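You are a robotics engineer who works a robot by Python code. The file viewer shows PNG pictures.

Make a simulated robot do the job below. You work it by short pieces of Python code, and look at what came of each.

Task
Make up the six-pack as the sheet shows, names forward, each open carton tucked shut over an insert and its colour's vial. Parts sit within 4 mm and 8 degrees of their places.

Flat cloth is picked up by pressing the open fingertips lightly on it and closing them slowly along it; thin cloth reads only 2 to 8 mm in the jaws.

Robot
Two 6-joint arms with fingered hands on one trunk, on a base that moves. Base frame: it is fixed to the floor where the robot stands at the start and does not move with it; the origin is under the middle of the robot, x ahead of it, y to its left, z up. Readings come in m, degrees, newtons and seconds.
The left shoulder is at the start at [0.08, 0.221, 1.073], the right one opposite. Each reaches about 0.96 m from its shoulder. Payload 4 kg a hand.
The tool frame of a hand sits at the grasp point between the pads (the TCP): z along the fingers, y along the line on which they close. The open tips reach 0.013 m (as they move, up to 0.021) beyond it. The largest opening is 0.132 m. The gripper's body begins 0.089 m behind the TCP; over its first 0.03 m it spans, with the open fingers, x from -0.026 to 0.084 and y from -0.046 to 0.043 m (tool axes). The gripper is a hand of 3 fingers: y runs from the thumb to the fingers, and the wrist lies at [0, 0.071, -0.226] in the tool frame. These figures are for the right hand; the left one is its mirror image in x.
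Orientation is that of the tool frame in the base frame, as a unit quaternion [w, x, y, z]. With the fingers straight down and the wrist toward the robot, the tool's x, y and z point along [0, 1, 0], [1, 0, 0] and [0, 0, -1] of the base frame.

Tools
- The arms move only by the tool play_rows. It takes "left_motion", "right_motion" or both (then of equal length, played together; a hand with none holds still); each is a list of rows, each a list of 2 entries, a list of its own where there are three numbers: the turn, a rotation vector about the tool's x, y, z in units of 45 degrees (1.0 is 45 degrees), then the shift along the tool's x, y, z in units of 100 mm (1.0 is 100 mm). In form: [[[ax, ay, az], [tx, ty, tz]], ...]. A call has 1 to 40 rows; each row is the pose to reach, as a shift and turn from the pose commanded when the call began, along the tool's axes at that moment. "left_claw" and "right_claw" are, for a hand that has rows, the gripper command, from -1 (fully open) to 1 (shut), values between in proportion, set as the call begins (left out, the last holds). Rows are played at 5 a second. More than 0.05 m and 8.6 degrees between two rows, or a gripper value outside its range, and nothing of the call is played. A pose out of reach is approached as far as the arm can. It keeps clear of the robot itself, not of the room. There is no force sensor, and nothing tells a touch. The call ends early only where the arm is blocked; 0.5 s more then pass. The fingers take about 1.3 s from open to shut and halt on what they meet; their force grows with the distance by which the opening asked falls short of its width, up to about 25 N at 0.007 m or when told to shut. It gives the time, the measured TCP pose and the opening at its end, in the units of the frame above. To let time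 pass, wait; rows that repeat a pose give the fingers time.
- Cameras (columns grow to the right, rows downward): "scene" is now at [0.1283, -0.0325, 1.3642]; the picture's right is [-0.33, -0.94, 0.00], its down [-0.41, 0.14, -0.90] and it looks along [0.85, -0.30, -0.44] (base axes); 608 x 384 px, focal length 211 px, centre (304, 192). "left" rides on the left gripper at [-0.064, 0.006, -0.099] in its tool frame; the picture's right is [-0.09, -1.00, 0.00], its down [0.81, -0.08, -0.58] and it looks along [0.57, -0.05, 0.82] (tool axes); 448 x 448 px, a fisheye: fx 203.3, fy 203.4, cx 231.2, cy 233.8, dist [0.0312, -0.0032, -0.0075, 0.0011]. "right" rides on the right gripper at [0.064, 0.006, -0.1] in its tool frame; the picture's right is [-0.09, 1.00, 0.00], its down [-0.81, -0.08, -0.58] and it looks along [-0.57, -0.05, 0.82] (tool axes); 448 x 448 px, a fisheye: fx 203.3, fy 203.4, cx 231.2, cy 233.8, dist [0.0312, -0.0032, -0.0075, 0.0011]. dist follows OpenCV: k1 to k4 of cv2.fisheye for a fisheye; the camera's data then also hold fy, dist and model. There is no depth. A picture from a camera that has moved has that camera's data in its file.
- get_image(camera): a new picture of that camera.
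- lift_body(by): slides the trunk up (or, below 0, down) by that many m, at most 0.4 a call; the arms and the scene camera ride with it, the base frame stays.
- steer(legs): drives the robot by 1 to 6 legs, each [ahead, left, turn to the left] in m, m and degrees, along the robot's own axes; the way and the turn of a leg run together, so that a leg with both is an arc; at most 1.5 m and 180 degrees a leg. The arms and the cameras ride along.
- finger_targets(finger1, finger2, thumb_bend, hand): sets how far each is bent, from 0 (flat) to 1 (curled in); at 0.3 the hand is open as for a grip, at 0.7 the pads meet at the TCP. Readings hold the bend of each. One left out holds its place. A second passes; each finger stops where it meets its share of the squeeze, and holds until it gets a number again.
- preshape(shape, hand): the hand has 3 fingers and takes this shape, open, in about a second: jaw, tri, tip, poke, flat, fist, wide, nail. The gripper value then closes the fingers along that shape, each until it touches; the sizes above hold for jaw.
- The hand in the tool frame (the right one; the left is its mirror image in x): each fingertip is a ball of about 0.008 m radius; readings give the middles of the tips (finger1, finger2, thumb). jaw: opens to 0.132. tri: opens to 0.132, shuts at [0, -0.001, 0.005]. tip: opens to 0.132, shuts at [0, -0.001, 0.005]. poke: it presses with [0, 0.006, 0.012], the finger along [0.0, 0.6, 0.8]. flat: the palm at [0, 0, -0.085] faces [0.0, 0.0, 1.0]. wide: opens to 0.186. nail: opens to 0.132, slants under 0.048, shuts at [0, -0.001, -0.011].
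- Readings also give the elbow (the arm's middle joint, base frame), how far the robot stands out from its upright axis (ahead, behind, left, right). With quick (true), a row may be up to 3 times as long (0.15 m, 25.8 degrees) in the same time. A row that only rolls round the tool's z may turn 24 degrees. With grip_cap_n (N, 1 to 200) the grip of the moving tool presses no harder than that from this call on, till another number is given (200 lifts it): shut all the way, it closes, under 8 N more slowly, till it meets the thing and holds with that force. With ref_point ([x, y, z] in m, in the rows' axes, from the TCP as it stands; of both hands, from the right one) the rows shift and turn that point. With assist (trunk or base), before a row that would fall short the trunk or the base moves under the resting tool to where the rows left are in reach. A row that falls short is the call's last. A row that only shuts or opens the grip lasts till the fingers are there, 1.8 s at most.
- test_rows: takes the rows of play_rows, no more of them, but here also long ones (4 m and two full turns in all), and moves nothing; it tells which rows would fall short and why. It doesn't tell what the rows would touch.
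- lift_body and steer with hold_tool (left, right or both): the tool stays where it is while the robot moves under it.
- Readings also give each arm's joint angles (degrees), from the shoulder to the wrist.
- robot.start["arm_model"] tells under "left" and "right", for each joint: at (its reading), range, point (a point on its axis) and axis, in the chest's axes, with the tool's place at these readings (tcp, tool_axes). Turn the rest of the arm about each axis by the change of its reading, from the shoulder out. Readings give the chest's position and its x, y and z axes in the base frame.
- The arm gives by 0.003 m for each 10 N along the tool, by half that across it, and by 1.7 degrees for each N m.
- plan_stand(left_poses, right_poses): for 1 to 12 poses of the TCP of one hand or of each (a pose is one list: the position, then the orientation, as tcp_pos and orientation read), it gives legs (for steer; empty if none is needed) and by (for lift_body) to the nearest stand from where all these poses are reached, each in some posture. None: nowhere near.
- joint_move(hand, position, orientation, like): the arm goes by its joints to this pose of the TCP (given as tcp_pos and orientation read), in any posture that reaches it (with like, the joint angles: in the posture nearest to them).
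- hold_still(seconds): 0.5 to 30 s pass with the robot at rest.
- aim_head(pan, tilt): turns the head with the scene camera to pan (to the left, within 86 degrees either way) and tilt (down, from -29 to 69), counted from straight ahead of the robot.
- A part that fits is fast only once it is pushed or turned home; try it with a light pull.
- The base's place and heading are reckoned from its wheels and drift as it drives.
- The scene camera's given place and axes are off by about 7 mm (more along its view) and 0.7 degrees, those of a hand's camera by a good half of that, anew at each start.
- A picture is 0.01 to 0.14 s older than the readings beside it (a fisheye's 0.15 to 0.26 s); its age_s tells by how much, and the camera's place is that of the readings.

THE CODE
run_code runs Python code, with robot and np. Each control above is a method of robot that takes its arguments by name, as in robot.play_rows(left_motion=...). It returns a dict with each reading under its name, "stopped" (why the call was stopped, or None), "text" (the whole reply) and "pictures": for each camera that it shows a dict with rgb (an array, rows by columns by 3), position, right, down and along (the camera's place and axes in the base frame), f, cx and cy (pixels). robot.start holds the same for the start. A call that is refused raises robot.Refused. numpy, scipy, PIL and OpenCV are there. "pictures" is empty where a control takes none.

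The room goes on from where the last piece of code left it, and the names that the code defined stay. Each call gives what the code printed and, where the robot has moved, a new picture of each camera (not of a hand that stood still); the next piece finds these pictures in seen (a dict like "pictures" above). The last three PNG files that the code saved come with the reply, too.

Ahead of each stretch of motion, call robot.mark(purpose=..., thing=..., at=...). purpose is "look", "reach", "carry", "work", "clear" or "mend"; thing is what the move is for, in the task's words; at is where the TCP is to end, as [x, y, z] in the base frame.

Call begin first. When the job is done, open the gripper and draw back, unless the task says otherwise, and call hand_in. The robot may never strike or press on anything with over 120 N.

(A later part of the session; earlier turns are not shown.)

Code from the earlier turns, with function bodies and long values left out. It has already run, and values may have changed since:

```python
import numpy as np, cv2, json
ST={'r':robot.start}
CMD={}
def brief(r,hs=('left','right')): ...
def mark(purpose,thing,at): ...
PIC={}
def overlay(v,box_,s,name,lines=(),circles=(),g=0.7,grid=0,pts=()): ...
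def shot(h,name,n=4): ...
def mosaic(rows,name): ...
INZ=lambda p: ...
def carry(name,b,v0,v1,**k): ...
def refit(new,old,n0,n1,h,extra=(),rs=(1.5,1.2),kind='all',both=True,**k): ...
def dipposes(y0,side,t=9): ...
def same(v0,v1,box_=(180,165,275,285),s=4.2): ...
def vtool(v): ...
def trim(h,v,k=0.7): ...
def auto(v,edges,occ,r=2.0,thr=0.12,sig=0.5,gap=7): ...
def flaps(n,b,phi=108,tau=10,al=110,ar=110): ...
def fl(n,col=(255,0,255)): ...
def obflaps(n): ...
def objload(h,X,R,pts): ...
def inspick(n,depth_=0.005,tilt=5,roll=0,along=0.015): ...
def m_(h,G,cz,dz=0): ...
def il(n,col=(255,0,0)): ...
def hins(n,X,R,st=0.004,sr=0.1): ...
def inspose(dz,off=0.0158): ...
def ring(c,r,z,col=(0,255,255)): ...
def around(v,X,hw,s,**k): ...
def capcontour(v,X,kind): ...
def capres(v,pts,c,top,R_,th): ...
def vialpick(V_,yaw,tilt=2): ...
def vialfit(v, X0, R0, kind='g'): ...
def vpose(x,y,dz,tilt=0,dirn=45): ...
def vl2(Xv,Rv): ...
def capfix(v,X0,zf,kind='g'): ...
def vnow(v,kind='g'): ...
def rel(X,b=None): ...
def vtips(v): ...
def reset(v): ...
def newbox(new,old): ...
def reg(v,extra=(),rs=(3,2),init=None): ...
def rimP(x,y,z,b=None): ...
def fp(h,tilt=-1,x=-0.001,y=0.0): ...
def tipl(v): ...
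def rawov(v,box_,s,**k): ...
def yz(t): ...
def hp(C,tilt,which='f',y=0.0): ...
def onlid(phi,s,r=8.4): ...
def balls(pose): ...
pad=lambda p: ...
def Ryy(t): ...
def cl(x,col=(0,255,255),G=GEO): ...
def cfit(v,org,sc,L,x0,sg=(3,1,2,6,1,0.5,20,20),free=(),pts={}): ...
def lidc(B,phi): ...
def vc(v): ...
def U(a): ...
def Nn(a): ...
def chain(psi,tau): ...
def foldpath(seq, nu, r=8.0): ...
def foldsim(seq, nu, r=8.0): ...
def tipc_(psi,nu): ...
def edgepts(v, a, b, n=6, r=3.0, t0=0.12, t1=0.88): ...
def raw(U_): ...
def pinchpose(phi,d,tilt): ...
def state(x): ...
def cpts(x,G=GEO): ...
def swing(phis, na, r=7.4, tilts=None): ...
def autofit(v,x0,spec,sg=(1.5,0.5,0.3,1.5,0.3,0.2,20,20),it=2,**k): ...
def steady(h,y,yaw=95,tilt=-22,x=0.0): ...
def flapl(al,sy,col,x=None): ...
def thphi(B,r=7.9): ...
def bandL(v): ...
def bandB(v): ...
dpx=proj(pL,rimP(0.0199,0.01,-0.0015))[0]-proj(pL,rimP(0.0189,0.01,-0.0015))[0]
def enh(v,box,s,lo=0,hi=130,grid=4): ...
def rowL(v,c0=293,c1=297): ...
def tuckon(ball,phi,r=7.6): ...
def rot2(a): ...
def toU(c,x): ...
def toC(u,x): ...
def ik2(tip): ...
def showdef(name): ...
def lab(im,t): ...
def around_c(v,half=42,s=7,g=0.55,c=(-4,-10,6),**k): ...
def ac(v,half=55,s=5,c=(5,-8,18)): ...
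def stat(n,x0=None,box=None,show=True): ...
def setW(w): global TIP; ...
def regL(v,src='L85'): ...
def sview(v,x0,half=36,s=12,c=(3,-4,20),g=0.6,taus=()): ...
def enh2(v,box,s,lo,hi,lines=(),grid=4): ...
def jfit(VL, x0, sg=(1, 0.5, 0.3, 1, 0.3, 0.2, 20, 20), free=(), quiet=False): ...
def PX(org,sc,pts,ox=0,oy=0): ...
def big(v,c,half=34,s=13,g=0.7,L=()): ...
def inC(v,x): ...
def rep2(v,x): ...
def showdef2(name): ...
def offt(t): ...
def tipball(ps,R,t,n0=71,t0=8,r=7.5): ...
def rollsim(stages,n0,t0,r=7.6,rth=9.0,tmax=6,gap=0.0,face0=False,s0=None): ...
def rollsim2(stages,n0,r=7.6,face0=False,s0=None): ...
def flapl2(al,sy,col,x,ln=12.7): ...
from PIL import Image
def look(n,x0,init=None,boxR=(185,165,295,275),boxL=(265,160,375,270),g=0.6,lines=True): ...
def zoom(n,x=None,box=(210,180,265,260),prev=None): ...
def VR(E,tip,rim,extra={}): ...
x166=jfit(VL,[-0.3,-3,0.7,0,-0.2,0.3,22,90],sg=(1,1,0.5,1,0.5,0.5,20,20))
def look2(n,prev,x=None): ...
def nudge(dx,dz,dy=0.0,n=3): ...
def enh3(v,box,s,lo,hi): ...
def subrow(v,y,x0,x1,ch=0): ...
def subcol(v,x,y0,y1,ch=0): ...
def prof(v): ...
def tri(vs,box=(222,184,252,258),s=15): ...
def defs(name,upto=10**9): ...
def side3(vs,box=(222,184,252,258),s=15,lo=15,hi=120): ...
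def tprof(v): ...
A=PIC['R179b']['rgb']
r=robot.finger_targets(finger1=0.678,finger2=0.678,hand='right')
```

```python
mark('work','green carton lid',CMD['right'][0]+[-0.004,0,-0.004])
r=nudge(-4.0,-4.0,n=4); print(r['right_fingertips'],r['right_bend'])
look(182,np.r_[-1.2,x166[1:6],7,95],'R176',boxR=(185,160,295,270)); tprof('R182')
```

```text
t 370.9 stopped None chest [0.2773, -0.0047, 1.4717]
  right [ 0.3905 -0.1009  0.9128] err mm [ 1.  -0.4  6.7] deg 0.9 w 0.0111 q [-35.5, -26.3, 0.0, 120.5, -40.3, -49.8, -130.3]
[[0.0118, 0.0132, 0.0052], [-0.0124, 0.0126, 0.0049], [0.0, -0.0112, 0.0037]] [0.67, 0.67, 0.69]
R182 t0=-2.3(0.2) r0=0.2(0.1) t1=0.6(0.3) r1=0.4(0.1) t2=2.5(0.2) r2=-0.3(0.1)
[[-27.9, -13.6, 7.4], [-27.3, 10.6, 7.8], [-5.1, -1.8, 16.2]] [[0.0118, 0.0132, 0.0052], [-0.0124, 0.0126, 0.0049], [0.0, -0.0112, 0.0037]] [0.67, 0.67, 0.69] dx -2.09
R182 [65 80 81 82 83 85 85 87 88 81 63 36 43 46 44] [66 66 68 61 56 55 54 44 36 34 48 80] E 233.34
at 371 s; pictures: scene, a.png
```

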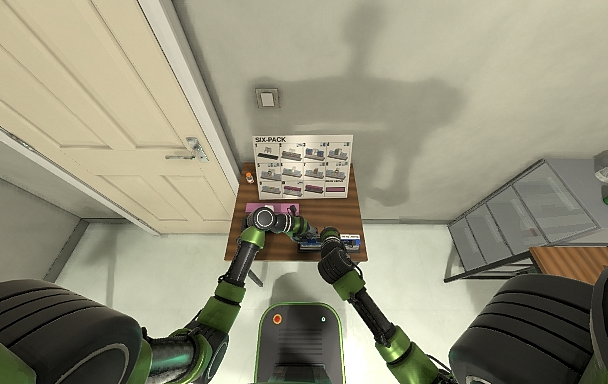

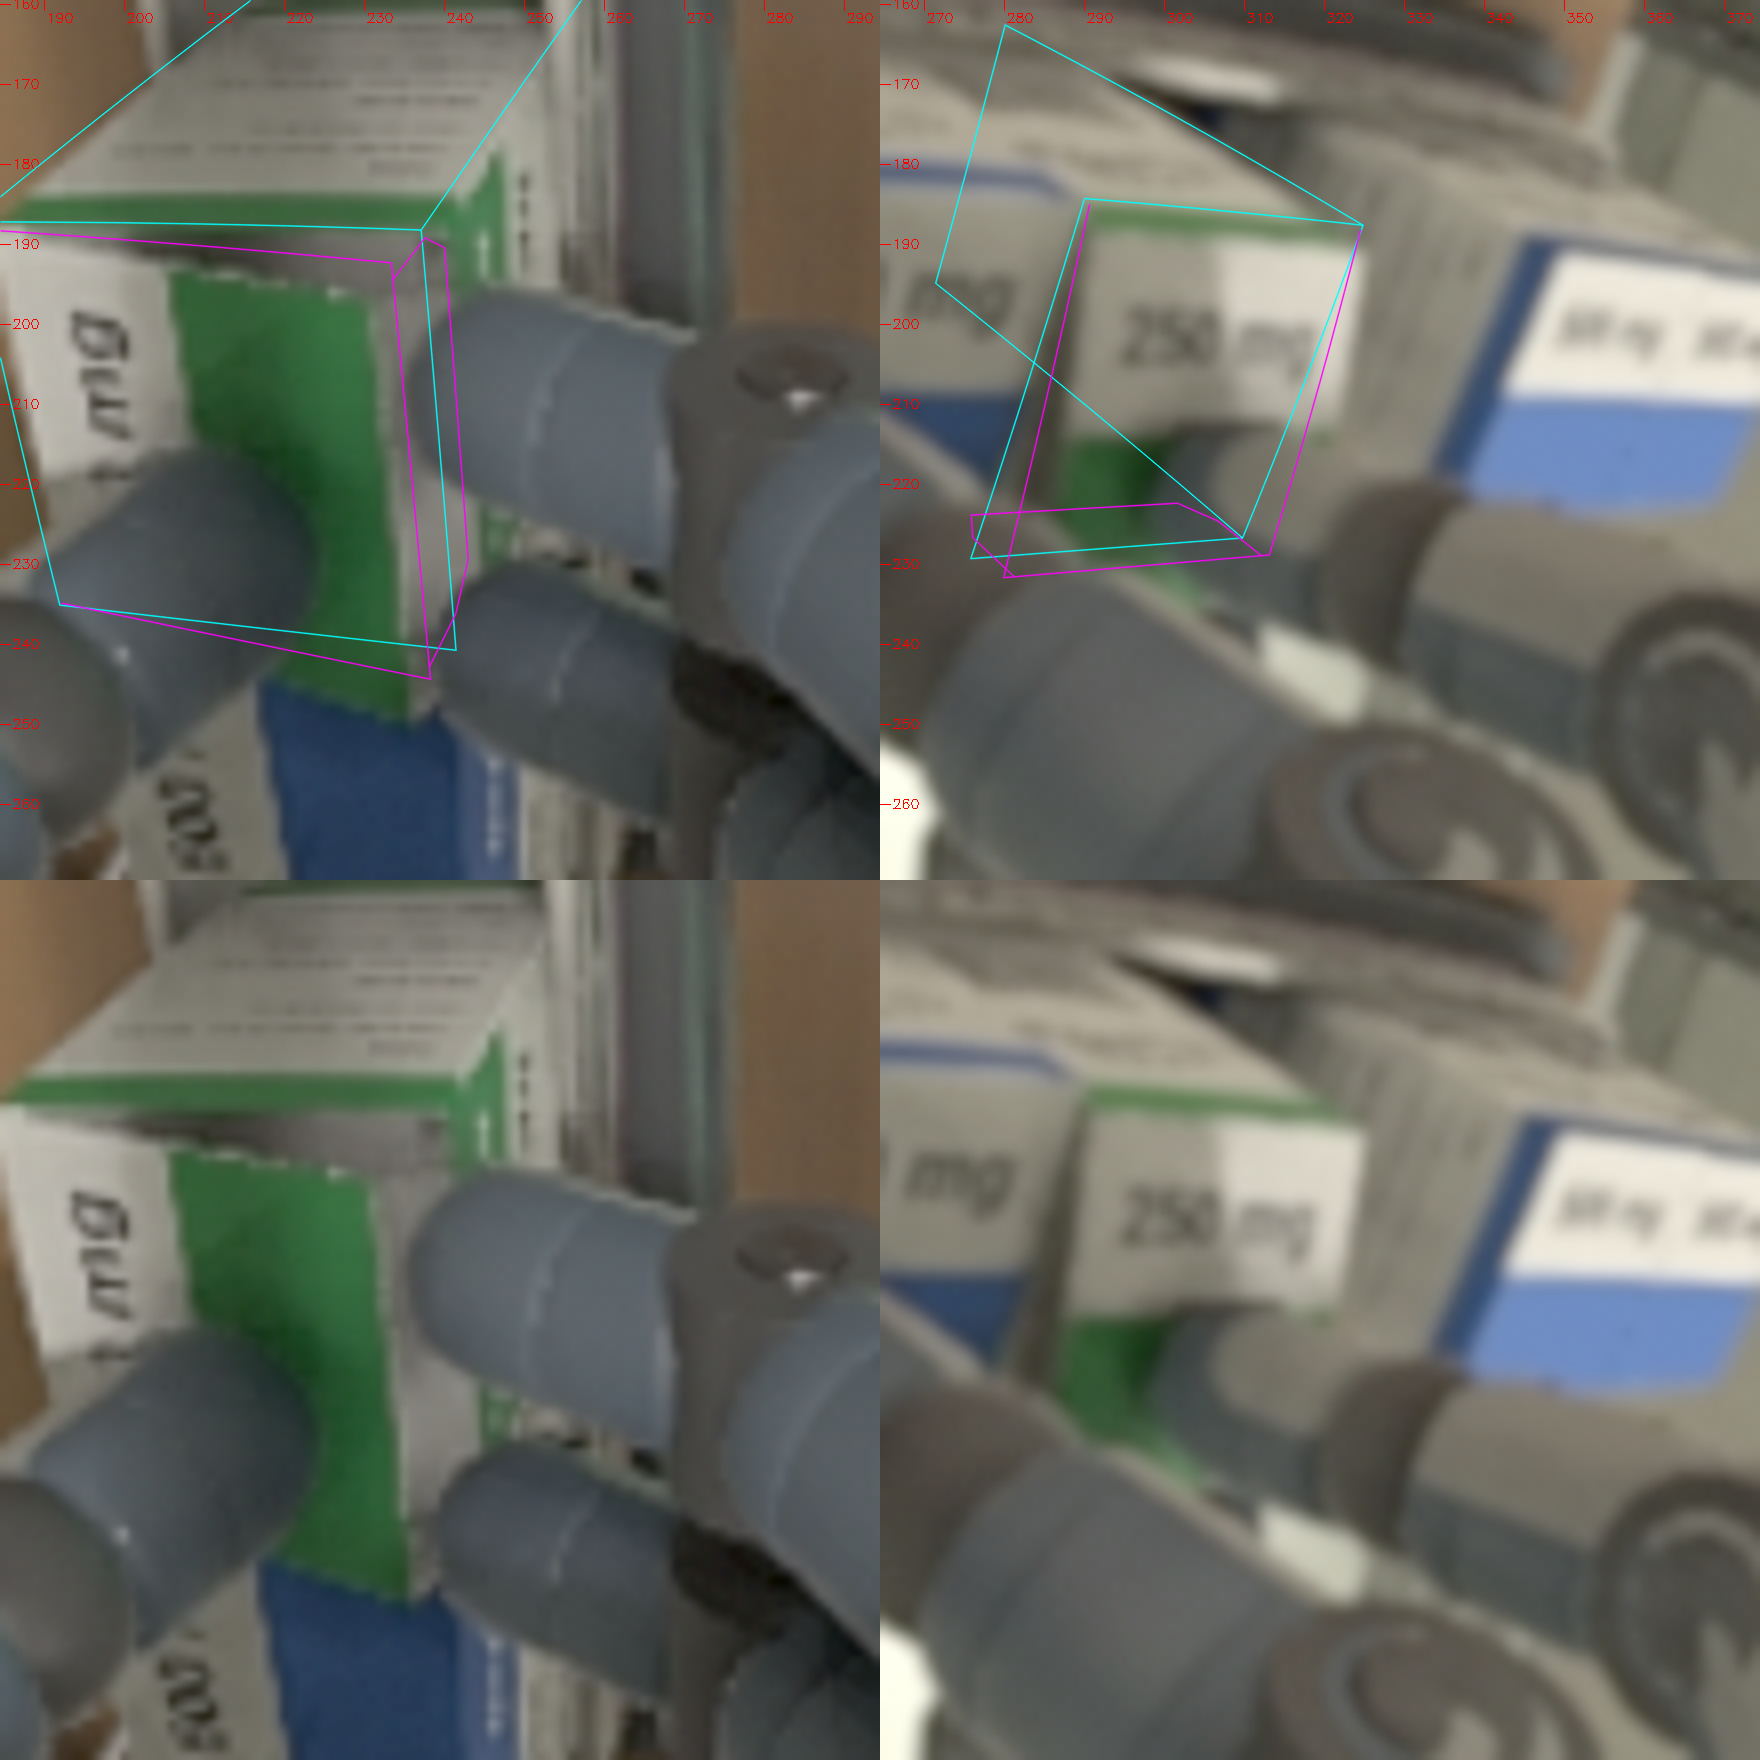

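```python
mark('mend','green carton tuck flap',CMD['right'][0])
r=robot.finger_targets(finger1=0.690,finger2=0.690,hand='right'); ST['r']=r; brief(r,['right']); print(r['right_fingertips'],r['right_bend'])
look(183,np.r_[-1.5,x166[1:6],10,97],'R182',boxR=(185,160,295,270)); tprof('R183')
```

```text
t 372.2 stopped None chest [0.2772, -0.0045, 1.4716]
  right [ 0.3891 -0.101   0.9134] err mm [-0.3 -0.5  7.3] deg 0.9 w 0.0089 q [-35.5, -26.3, 0.0, 120.4, -40.5, -49.7, -130.1]
[[0.0119, 0.0073, 0.0051], [-0.0121, 0.0084, 0.0043], [-0.0001, -0.0133, 0.0048]] [0.7, 0.7, 0.69]
R183 t0=-1.5(0.2) r0=0.2(0.1) t1=-0.1(0.3) r1=0.3(0.1) t2=1.8(0.1) r2=-0.1(0.1)
[[-22.5, -13.6, 8.6], [-23.7, 10.4, 8.9], [-2.9, -1.7, 15.0]] [[0.0119, 0.0073, 0.0051], [-0.0121, 0.0084, 0.0043], [-0.0001, -0.0133, 0.0048]] [0.7, 0.7, 0.69] dx -0.14
R183 [67 62 58 55 52 50 47 42 42 45 45 43 43 43 43] [58 56 47 40 35 32 37 71 77 59 35 46] E 228.66
at 372 s; pictures: scene, a.png
```

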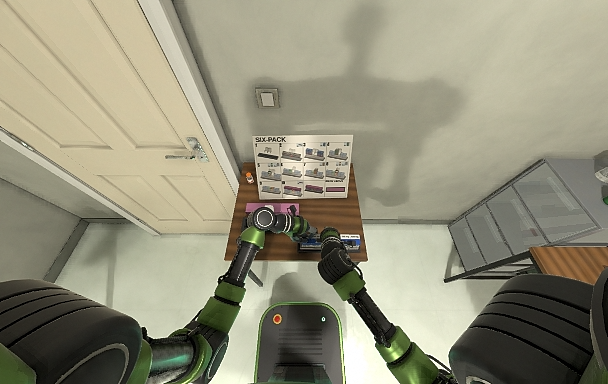

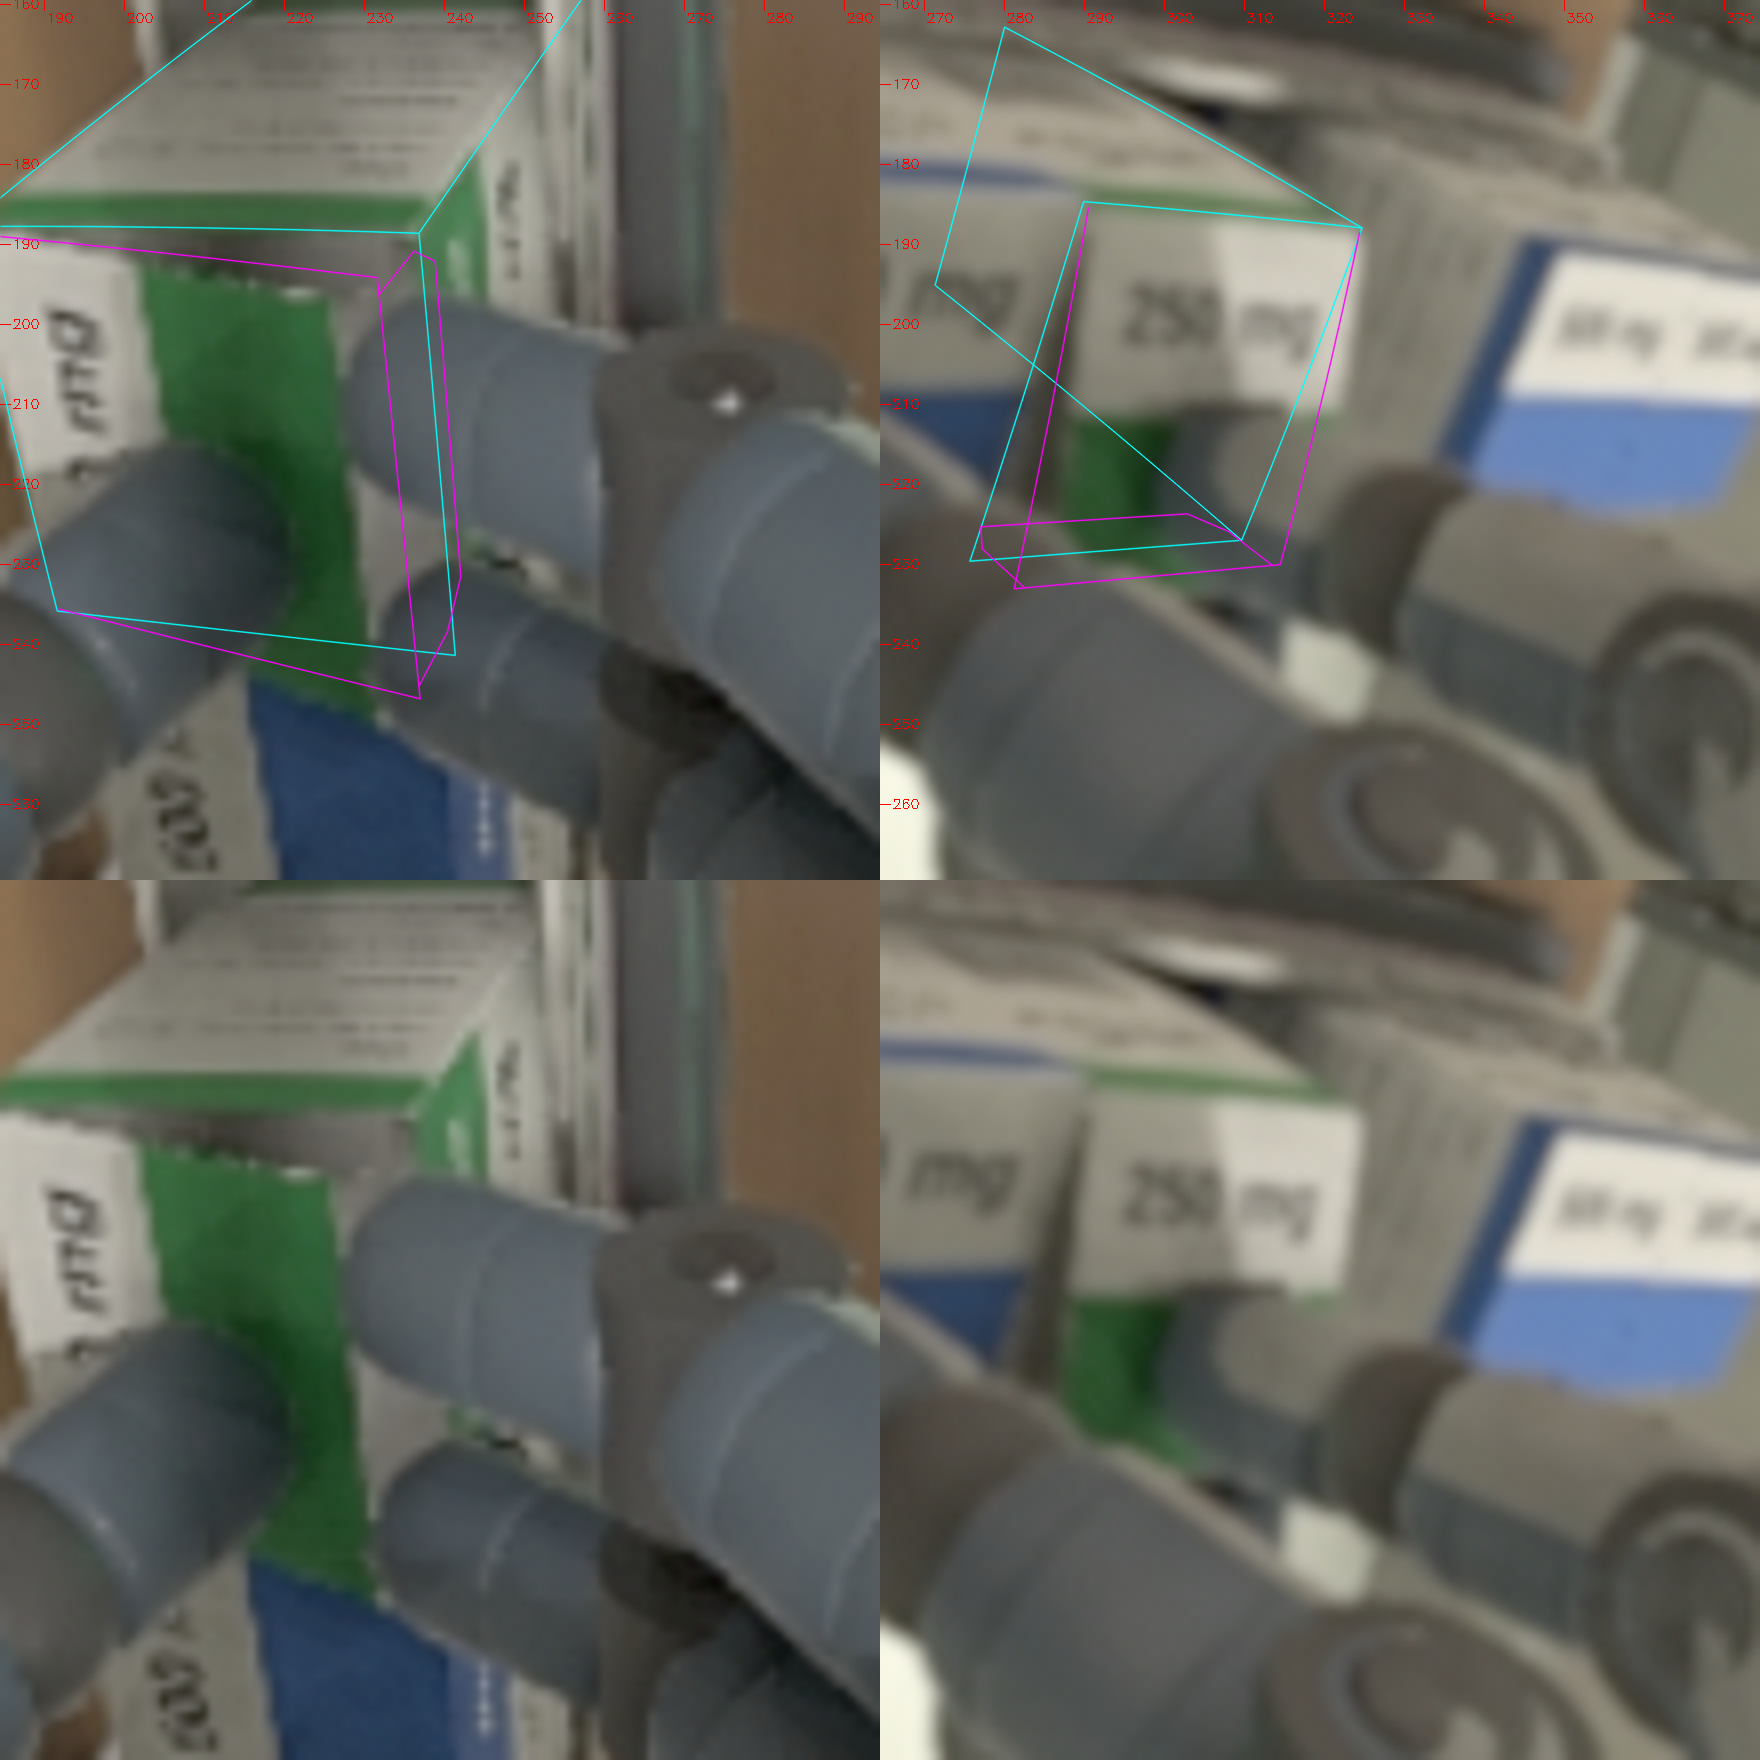

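```python
mark('mend','green carton tuck flap',CMD['right'][0])
r=robot.finger_targets(finger1=0.645,finger2=0.645,hand='right'); ST['r']=r; brief(r,['right']); print(r['right_fingertips'],r['right_bend'])
look(184,np.r_[-1.5,x166[1:6],10,97],'R182',boxR=(185,160,295,270)); tprof('R184')
```

```text
t 373.2 stopped None chest [0.2771, -0.0045, 1.4716]
  right [ 0.388  -0.0994  0.9112] err mm [-1.5  1.1  5.1] deg 0.7 w 0.0199 q [-35.5, -26.4, 0.0, 120.5, -40.3, -49.8, -130.2]
[[0.0122, 0.0185, 0.0051], [-0.0123, 0.0181, 0.0045], [0.0005, -0.0144, 0.005]] [0.64, 0.64, 0.68]
R184 t0=-1.2(0.2) r0=0.2(0.1) t1=-0.0(0.3) r1=0.3(0.1) t2=1.9(0.1) r2=-0.3(0.1)
[[-34.0, -13.8, 4.9], [-33.7, 10.7, 5.6], [-2.6, -2.3, 15.0]] [[0.0122, 0.0185, 0.0051], [-0.0123, 0.0181, 0.0045], [0.0005, -0.0144, 0.005]] [0.64, 0.64, 0.68] dx 0.67
R184 [ 90  93  95  89  64  32  31  65  83  71  35  41  88 108  99] [ 52  42  32  29  41  65  86  43  31  51  86 113] E 231.5
at 373 s; pictures: scene, right, a.png
```

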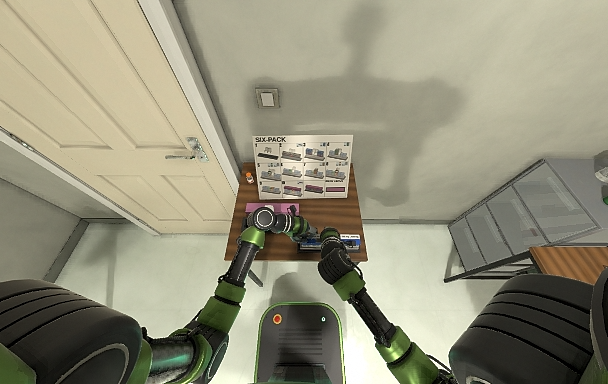

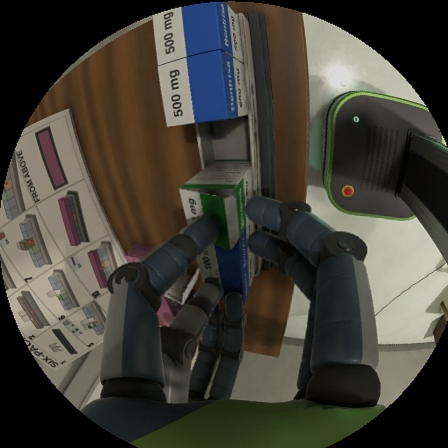

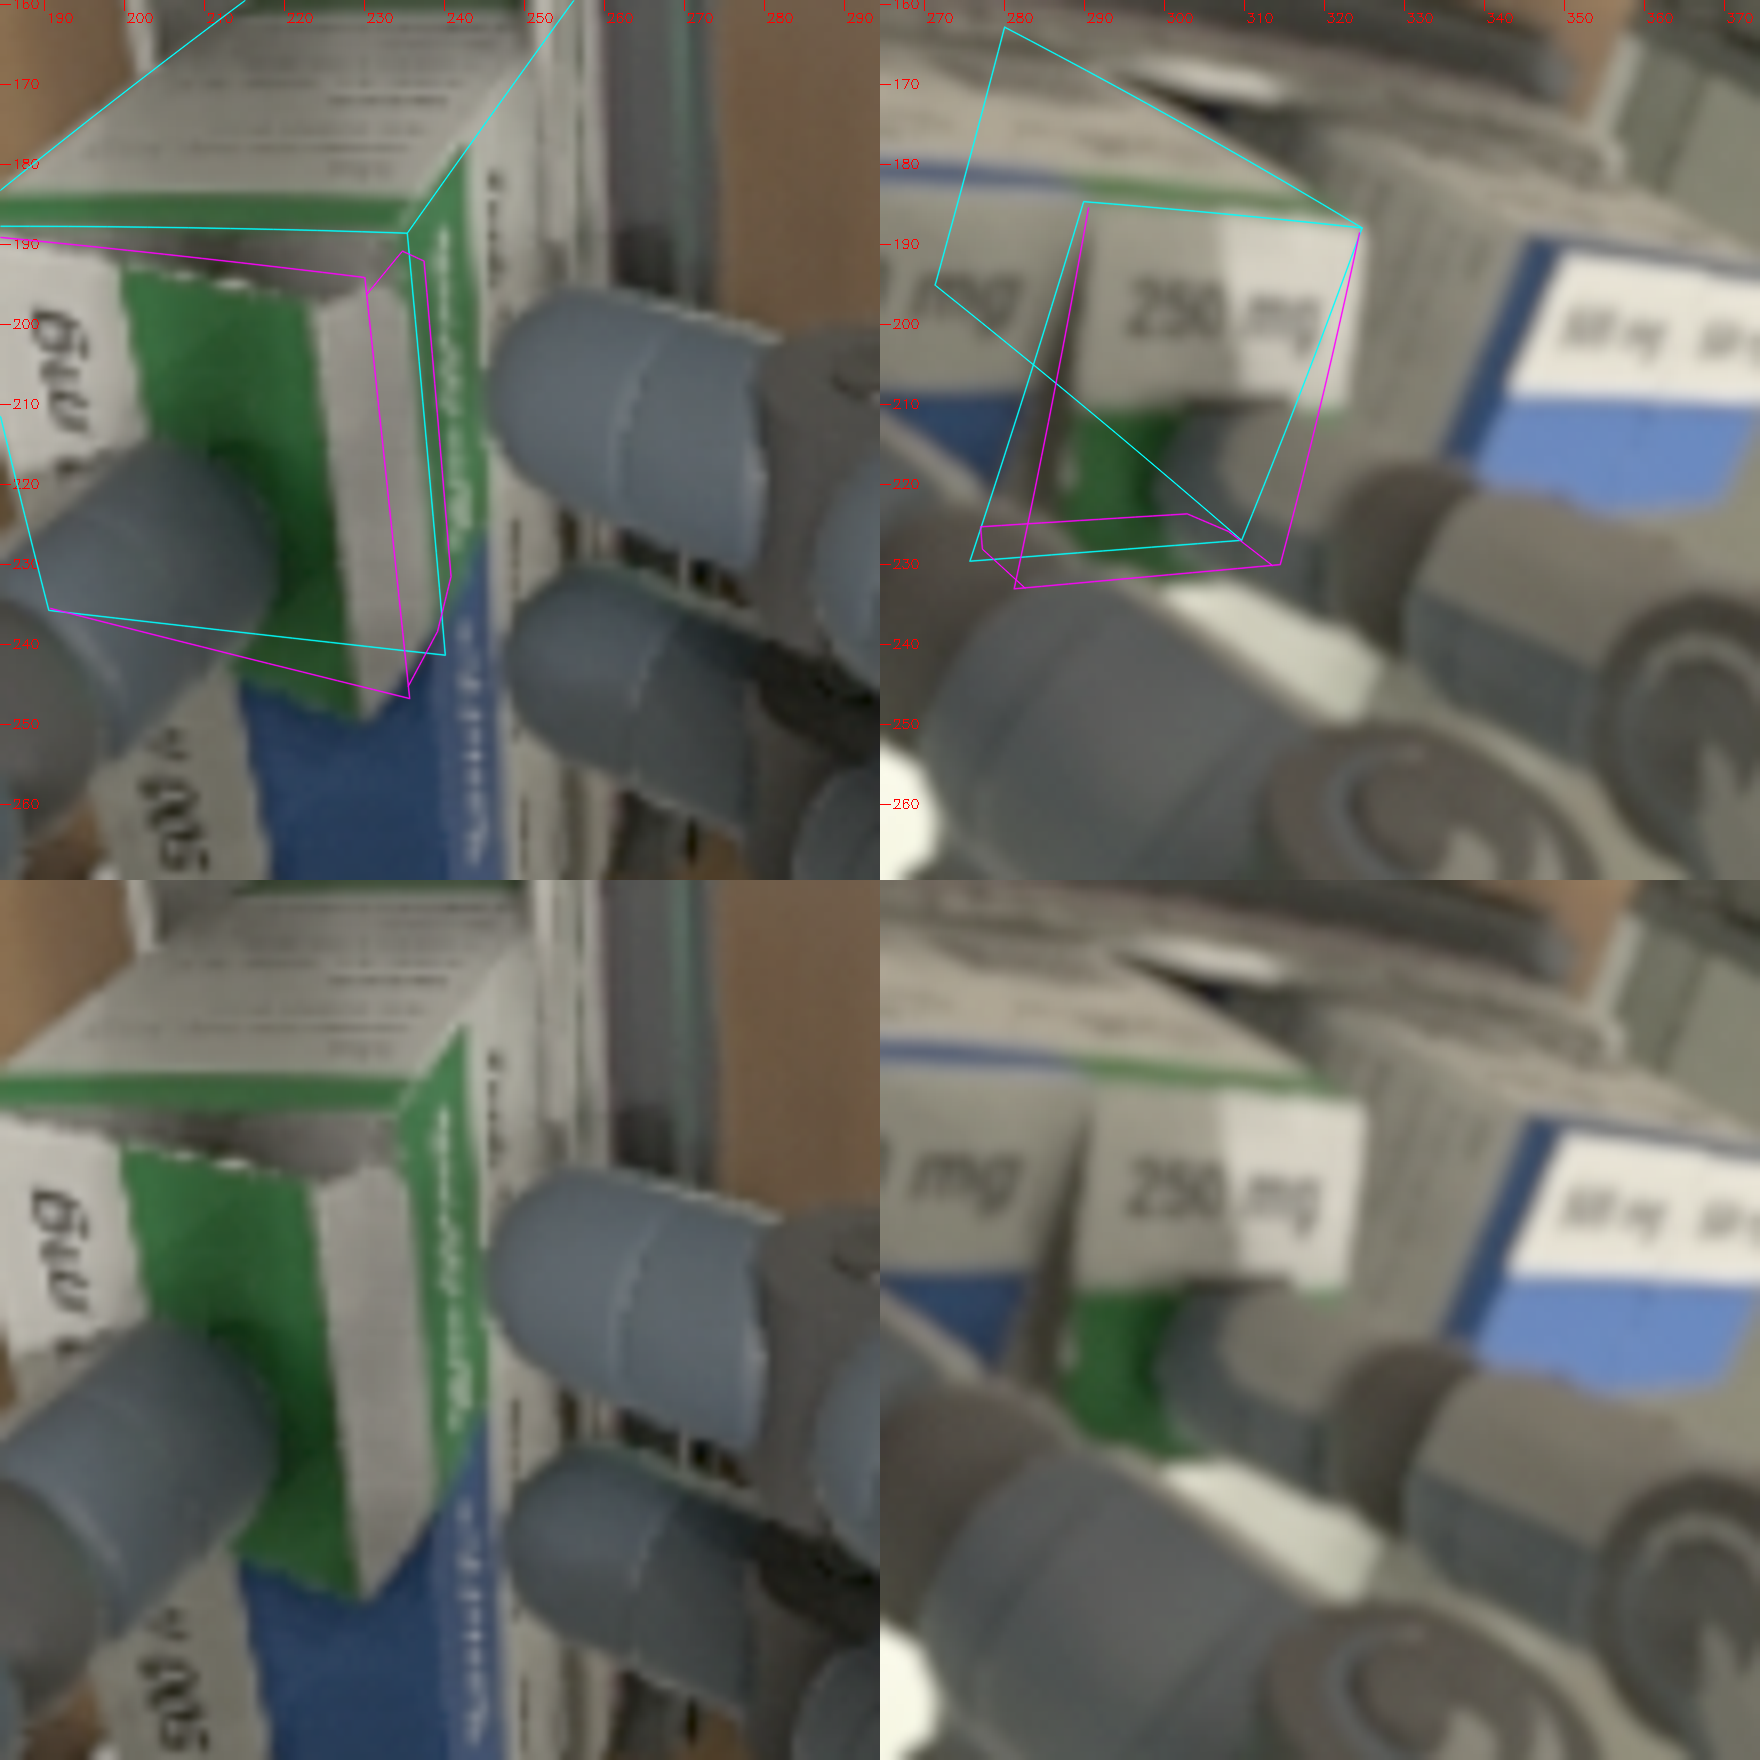

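```python
shot('right','R184b',n=24); tprof('R184b')
A=PIC['R184b']['rgb']
print(A[232:253,225:243,0]); print(A[189:206,224:242,0])
ims=[enh3('R179b',(218,182,254,258),15,30,130),enh3('R184b',(215,181,251,257),15,25,115)]
M_=Image.new('RGB',(1080,1140)); M_.paste(ims[0],(0,0)); M_.paste(ims[1],(540,0)); M_.save('a.png')
```

```text
R184b [ 91  94  97  91  65  32  31  66  85  72  35  41  90 110 101] [ 54  43  32  29  42  66  88  44  32  52  87 115] E 231.5
[[ 7  9 23 59 91 91 87 86 86 87 89 91 90 77 51 34 31 32]
 [ 8  9 19 54 88 90 88 87 86 87 87 89 88 76 53 34 32 30]
 [ 7  9 14 48 83 89 88 88 88 88 86 87 86 78 56 33 32 28]
 [ 8  9 13 48 84 89 88 88 88 88 89 89 89 77 54 32 27 26]
 [ 8  9 12 44 80 85 83 82 82 83 84 83 85 74 48 31 25 25]
 [ 8  8 12 41 74 83 81 80 80 79 80 80 81 69 44 28 25 34]
 [ 8  8 12 36 66 78 78 77 76 76 76 78 77 62 35 25 25 44]
 [10  9 11 31 57 73 74 73 72 72 73 76 69 46 20 23 26 49]
 [10 11 13 32 57 70 72 72 72 72 74 77 53 28 19 24 25 39]
 [12 12 13 29 53 70 70 69 70 70 72 67 36 16 21 26 25 35]
 [13 12 13 26 47 68 68 66 67 68 69 51 23 10 21 24 24 33]
 [13 12 13 23 41 66 67 67 66 64 58 33 12  9 21 24 25 35]
 [13 12 12 20 39 66 69 70 68 57 30 14  7 11 21 25 27 46]
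 [12 11 10 14 32 66 70 69 62 45 15  8  7 12 23 26 27 50]
 [13 11 10 11 27 60 70 66 49 24  8  8  8 14 25 26 25 37]
 [16 12 11 12 25 53 65 51 29 10  7  8  8 14 24 25 24 31]
 [16 12 12 13 23 46 53 30 11  8  8  9  8 13 22 25 24 36]
 [ 9  8 12 14 20 35 33 18 10 11 12  9  9 14 21 23 25 43]
 [ 9  8  9 10 13 17 15 11 10 11 12 11 11 13 17 24 24 30]
 [10  8  8  9 10 10 10 10 11 11 11 12 12 13 18 24 25 26]
 [10  9  9 10 10 10 11 11 12 11 12 13 13 14 18 24 25 26]]
[[ 51  56  57  57  60  63  65  67  65  65  57  36  29  29  32  54 101  49]
 [ 55  60  61  62  64  66  69  75  62  54  49  35  29  28  32  55  99  48]
 [ 55  59  61  63  65  67  69  71  65  58  48  35  29  29  41  64  86  43]
 [ 53  57  59  61  64  67  69  65  62  57  49  37  30  29  46  75  98  47]
 [ 52  55  57  60  62  66  70  67  61  59  56  46  33  29  44  71  94  46]
 [ 51  53  56  58  61  66  74  73  65  62  61  54  36  29  37  56  75  41]
 [ 48  49  52  54  58  67  83  79  77  71  58  44  32  29  31  48  80  45]
 [ 45  45  50  53  63  81 102 102 104  92  68  45  33  29  29  44  83  46]
 [ 57  54  70  85  95 101 104 102 105 101  85  62  37  28  27  39  74  42]
 [ 74  87  98 109 112 110 104 101 104 103  96  83  43  28  26  41  80  42]
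 [ 87 114 114 115 113 109 104 100 102 102  99  96  49  29  26  41  83  47]
 [ 83 112 108 109 110 108 103  99  99  99  97  96  53  31  25  34  62  47]
 [ 71 109 106 108 109 108 105 102 101 100  97  95  56  32  24  33  63  39]
 [ 68 113 106 106 107 106 104 101 101 101 100  97  61  36  25  41  83  47]
 [ 62 110 106 105 105 104 101  99  98  99  98  95  63  38  26  36  70  64]
 [ 52 102 105 105 103 101  99  96  96  96  96  93  64  39  26  30  55  76]
 [ 44  93 103 103 101 100  98  95  95  95  95  93  70  42  26  34  65  72]]
at 373 s; pictures: a.png
```

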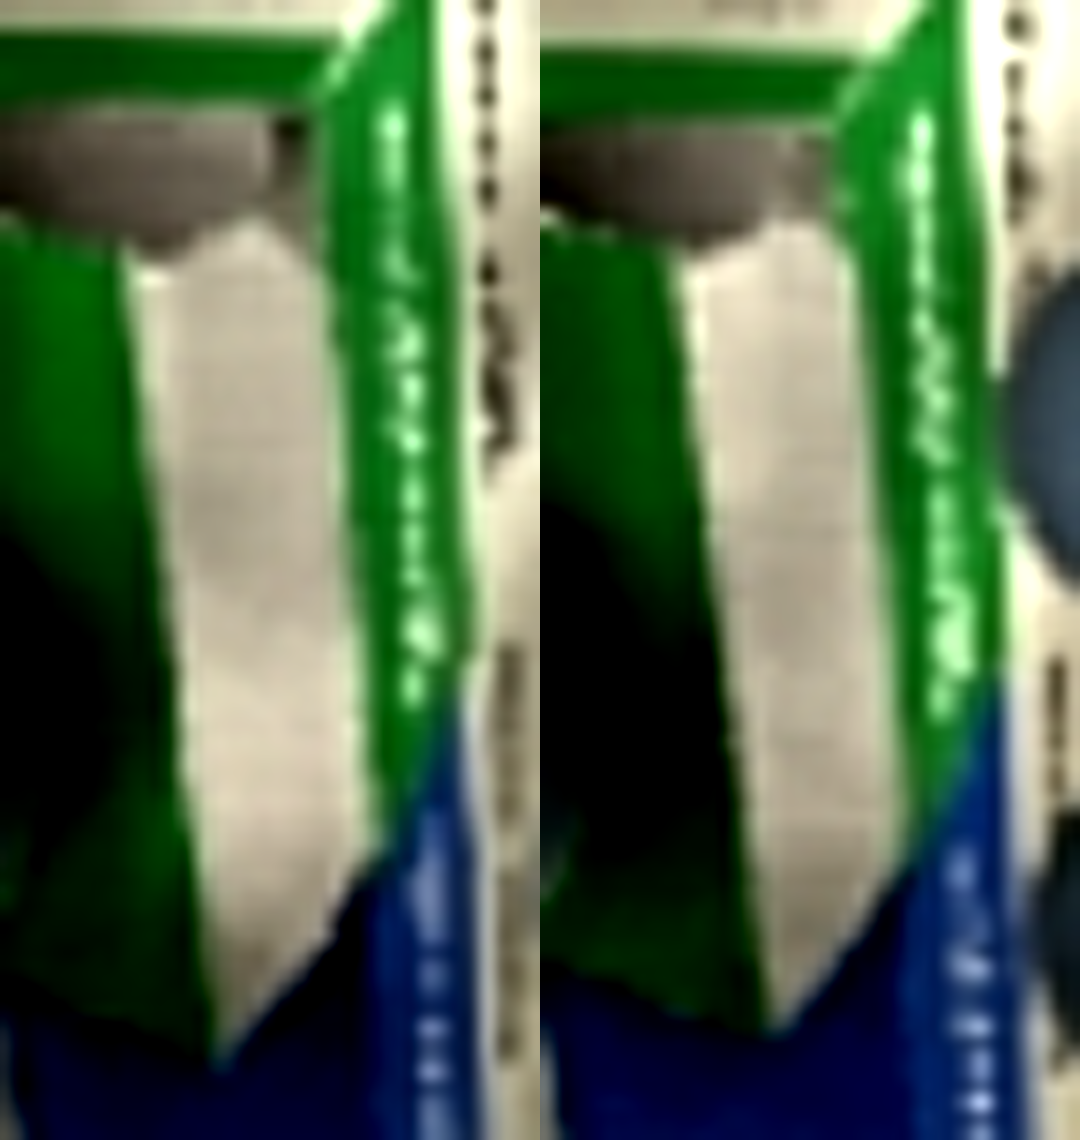

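```python
mark('mend','green carton tuck flap',CMD['right'][0]+[0.004,0,0.004])
r=nudge(4.3,4.3,n=4)
r=robot.finger_targets(thumb_bend=0.658,hand='right'); ST['r']=r; brief(r,['right']); print(r['right_fingertips'],r['right_bend'])
look(185,np.r_[-0.7,x166[1:6],22,90],'R176',boxR=(185,160,295,270)); tprof('R185')
shot('right','R185b',n=16); A=PIC['R185b']['rgb']; print(A[236:257,224:244,0])
```

```text
t 374.6 stopped None chest [0.2775, -0.0048, 1.4716]
  right [ 0.3925 -0.1015  0.9122] err mm [-1.2 -1.   1.8] deg 0.2 w 0.0173 q [-34.6, -25.7, 0.0, 120.4, -38.9, -50.0, -131.9]
t 375.7 stopped None chest [0.2776, -0.0048, 1.4716]
  right [ 0.3927 -0.1014  0.9118] err mm [-1.  -0.9  1.4] deg 0.2 w 0.0222 q [-34.6, -25.7, 0.0, 120.3, -38.9, -50.0, -131.8]
[[0.0119, 0.0182, 0.0065], [-0.0117, 0.0187, 0.0047], [0.0002, -0.0175, 0.0037]] [0.64, 0.64, 0.65]
R185 t0=-1.7(0.2) r0=-0.1(0.1) t1=0.0(0.3) r1=0.3(0.1) t2=0.9(0.2) r2=-0.4(0.1)
[[-30.6, -16.4, 4.9], [-31.6, 7.2, 6.5], [2.7, -4.7, 18.2]] [[0.0119, 0.0182, 0.0065], [-0.0117, 0.0187, 0.0047], [0.0002, -0.0175, 0.0037]] [0.64, 0.64, 0.65] dx 0.49
R185 [95 94 94 95 95 88 51 37 47 49 30 34 72 61 33] [91 93 78 61 54 56 55 40 35 44 69 98] E 227.96
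[[ 15  14  15  28  68 105 110 105 105 106 107 107 109 108 106 107 109  50  43  49]
 [ 15  14  15  24  64 103 108 105 104 104 106 106 106 105 104 105 108  54  43  45]
 [ 15  14  15  22  60 100 106 103 102 102 102 103 103 102 101 102 105  56  37  34]
 [ 15  15  15  19  55  95 103  99  97  97  98  97  97  96  95  97 100  59  25  16]
 [ 14  14  14  18  52  90  98  96  95  95  95  95  94  92  92  94 100  66  32  18]
 [ 15  15  15  18  49  84  91  90  89  90  90  90  89  88  87  90  97  59  24  11]
 [ 14  14  14  17  43  73  83  84  83  84  84  84  83  82  81  83  88  43  11   7]
 [ 14  13  13  16  35  61  76  78  78  77  77  77  76  74  75  76  68  25   2   7]
 [ 14  13  14  15  30  52  68  72  72  70  69  69  68  67  70  68  35   9   0   8]
 [ 14  14  14  15  28  47  62  65  65  65  64  62  61  63  68  61  17   4   2   7]
 [ 14  14  13  15  25  42  59  60  60  60  59  59  60  64  65  53  12   4   3   8]
 [ 14  14  13  14  20  35  57  56  55  54  54  56  58  60  52  32   6   4   2   8]
 [ 14  14  14  14  16  30  55  52  50  49  51  53  54  47  31  10   2   4   3   8]
 [ 14  14  13  14  15  28  53  48  46  48  50  52  47  27  11   7   3   4   4   8]
 [ 14  14  13  13  16  29  53  43  42  44  45  43  24  11   8   8   6   6   5  10]
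 [ 16  15  14  13  16  28  51  37  36  37  33  23  11   8   7   8   7   7   5  10]
 [ 16  17  16  15  17  27  48  33  29  27  20  10   7   7   8   8   8   7   6  11]
 [ 15  18  18  18  19  27  44  30  23  18  11   8   8   8   8   7   9   8   8  12]
 [  9  10  13  16  19  28  40  25  17  12  11  10   8   7   7   7   9   9  10  12]
 [ 11  10  10  11  13  21  34  20  13  11  11  11  10  10   9   8  11  11  10  11]
 [ 12  11  11  11  11  15  21  15  12  11  11  10  10  10  11  10  11  12  11  12]]
at 376 s; pictures: scene, right, a.png
```

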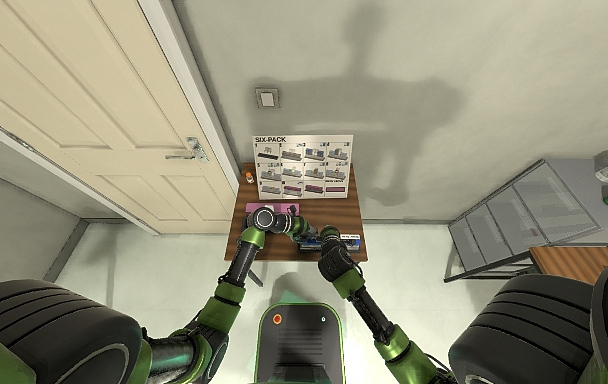

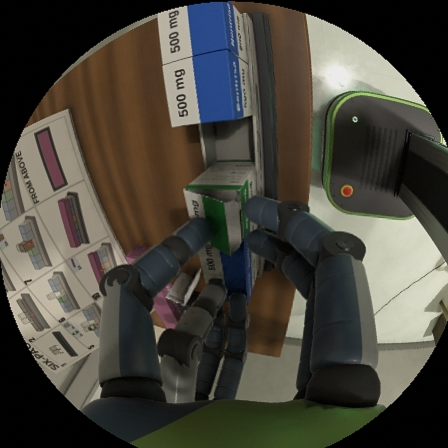

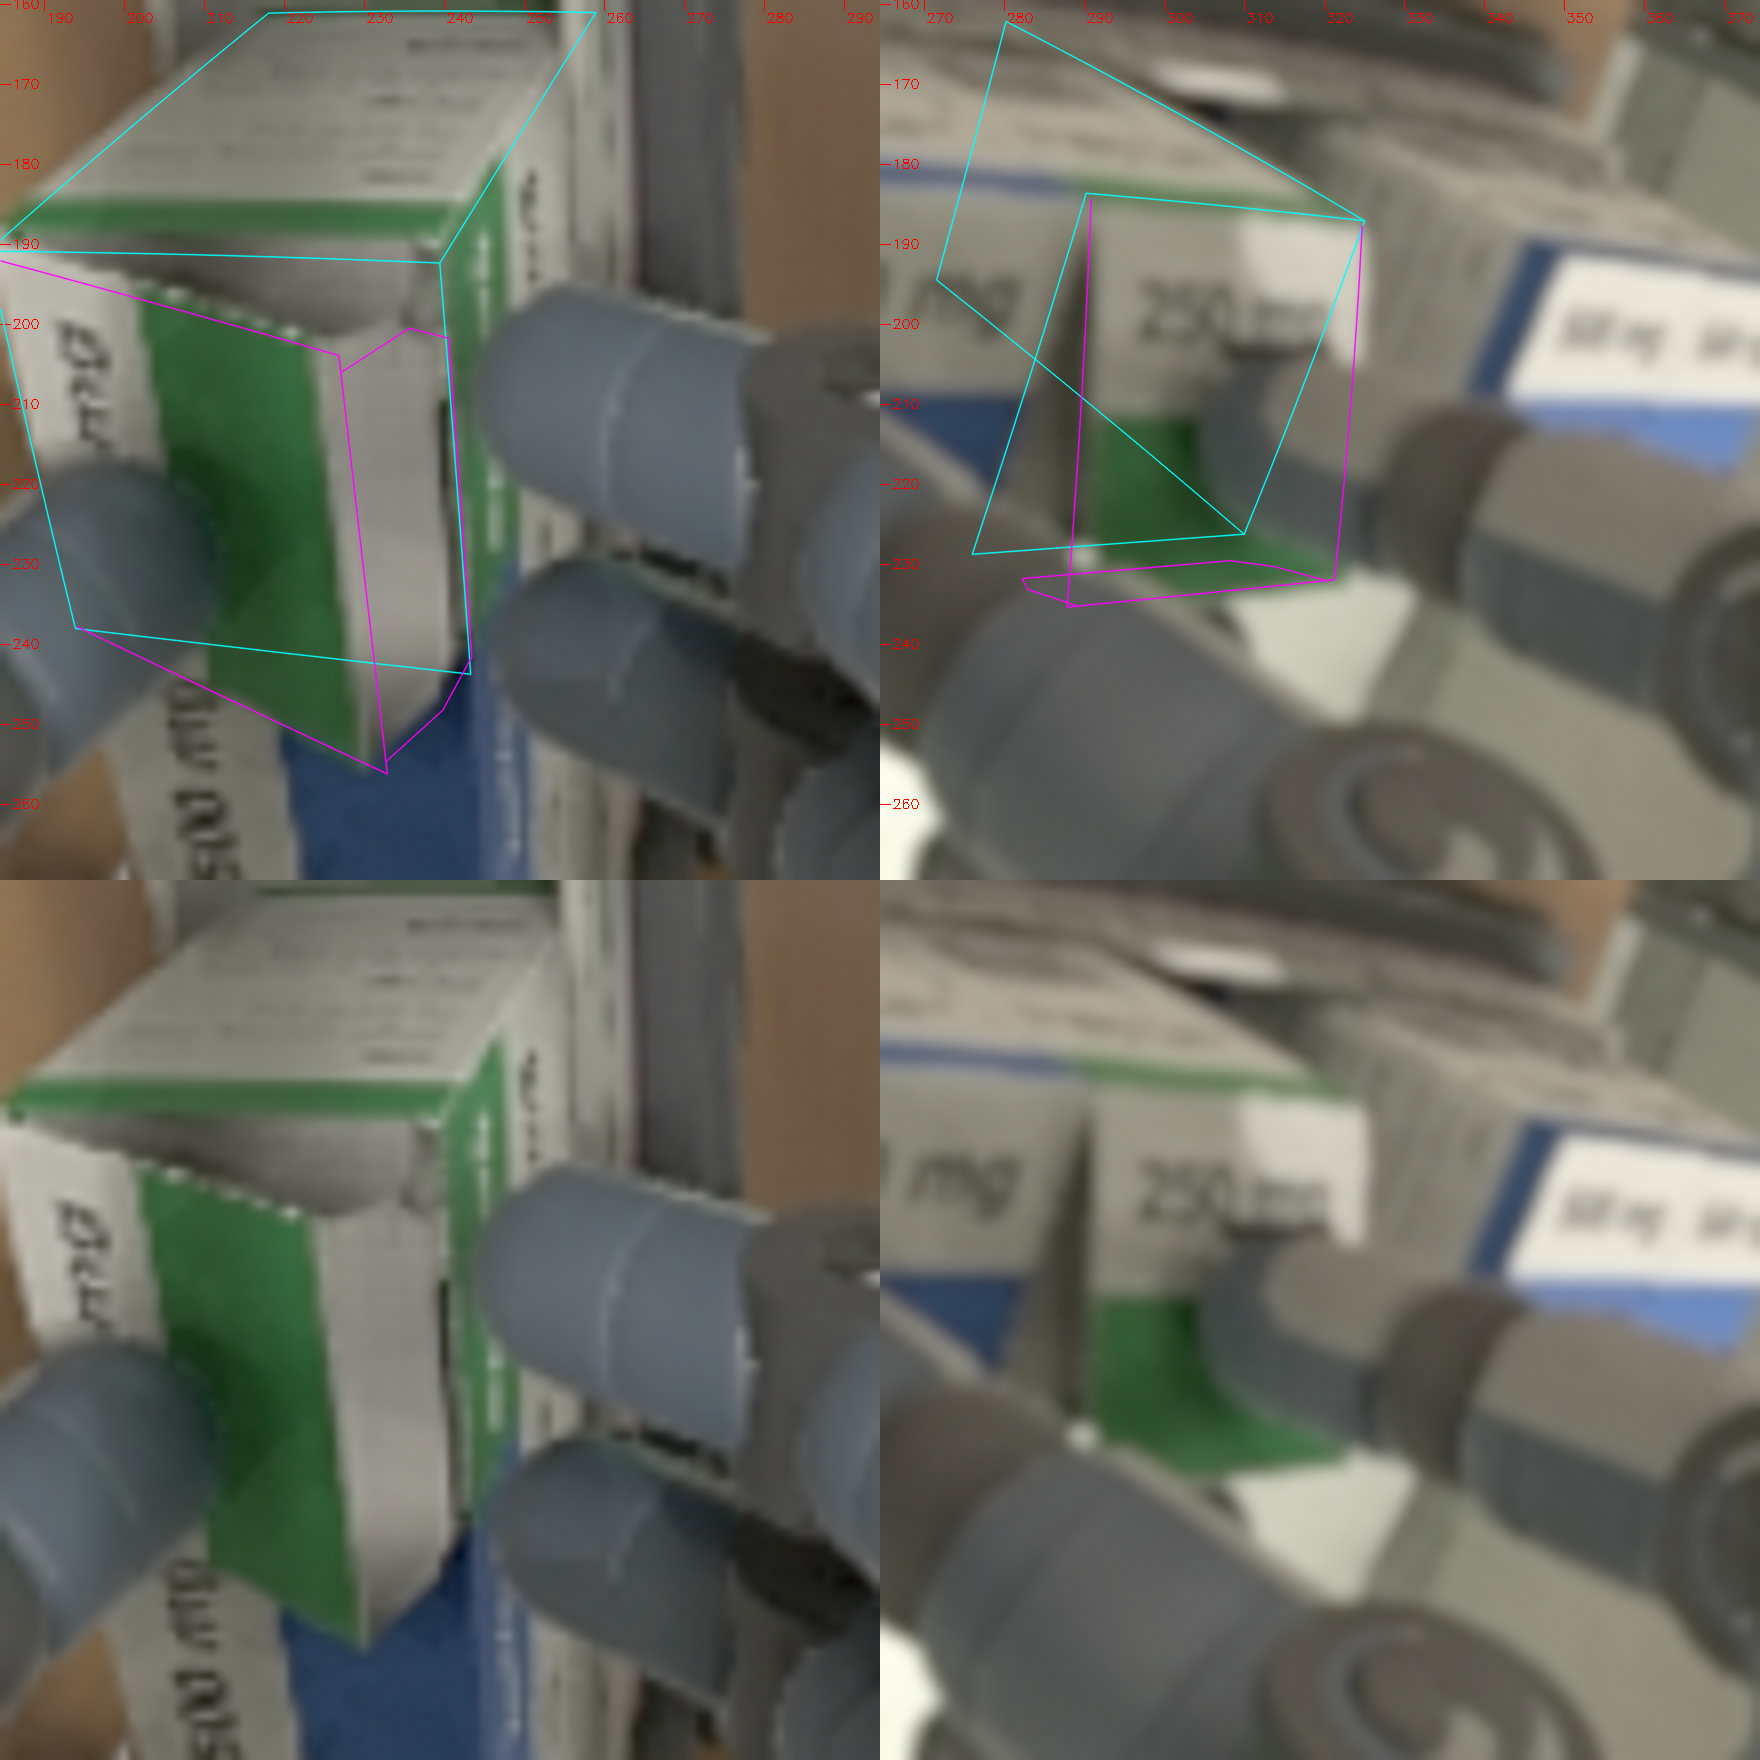

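```python
mark('mend','green carton tuck flap',CMD['right'][0])
r=robot.finger_targets(finger1=0.684,finger2=0.684,hand='right'); ST['r']=r; brief(r,['right']); print(r['right_fingertips'],r['right_bend'])
shot('right','R186',n=12); tprof('R185b'); tprof('R186'); shot('left','L186',n=6); print('dx',round((bandL('L186')-bandL('L163b'))/dpx[1],2))
side3(['R185b','R186'],box=(218,184,254,260),s=15)
```

```text
t 376.7 stopped None chest [0.2776, -0.0048, 1.4716]
  right [ 0.3926 -0.1014  0.9118] err mm [-1.1 -0.9  1.4] deg 0.2 w 0.0162 q [-34.6, -25.7, 0.0, 120.3, -38.9, -50.0, -131.8]
[[0.0123, 0.0112, 0.0054], [-0.0115, 0.0109, 0.0048], [0.0002, -0.0175, 0.0037]] [0.68, 0.68, 0.65]
R185b [91 91 91 91 92 85 49 35 44 46 29 32 69 59 32] [87 89 75 58 52 54 53 38 33 42 66 94] E 228.02
R186 [79 77 79 81 73 51 16 29 42 43 33 36 54 53 45] [82 84 66 54 54 56 50 36 34 50 76 96] E 227.84
dx 0.61
at 377 s; pictures: scene, right, a.png
```

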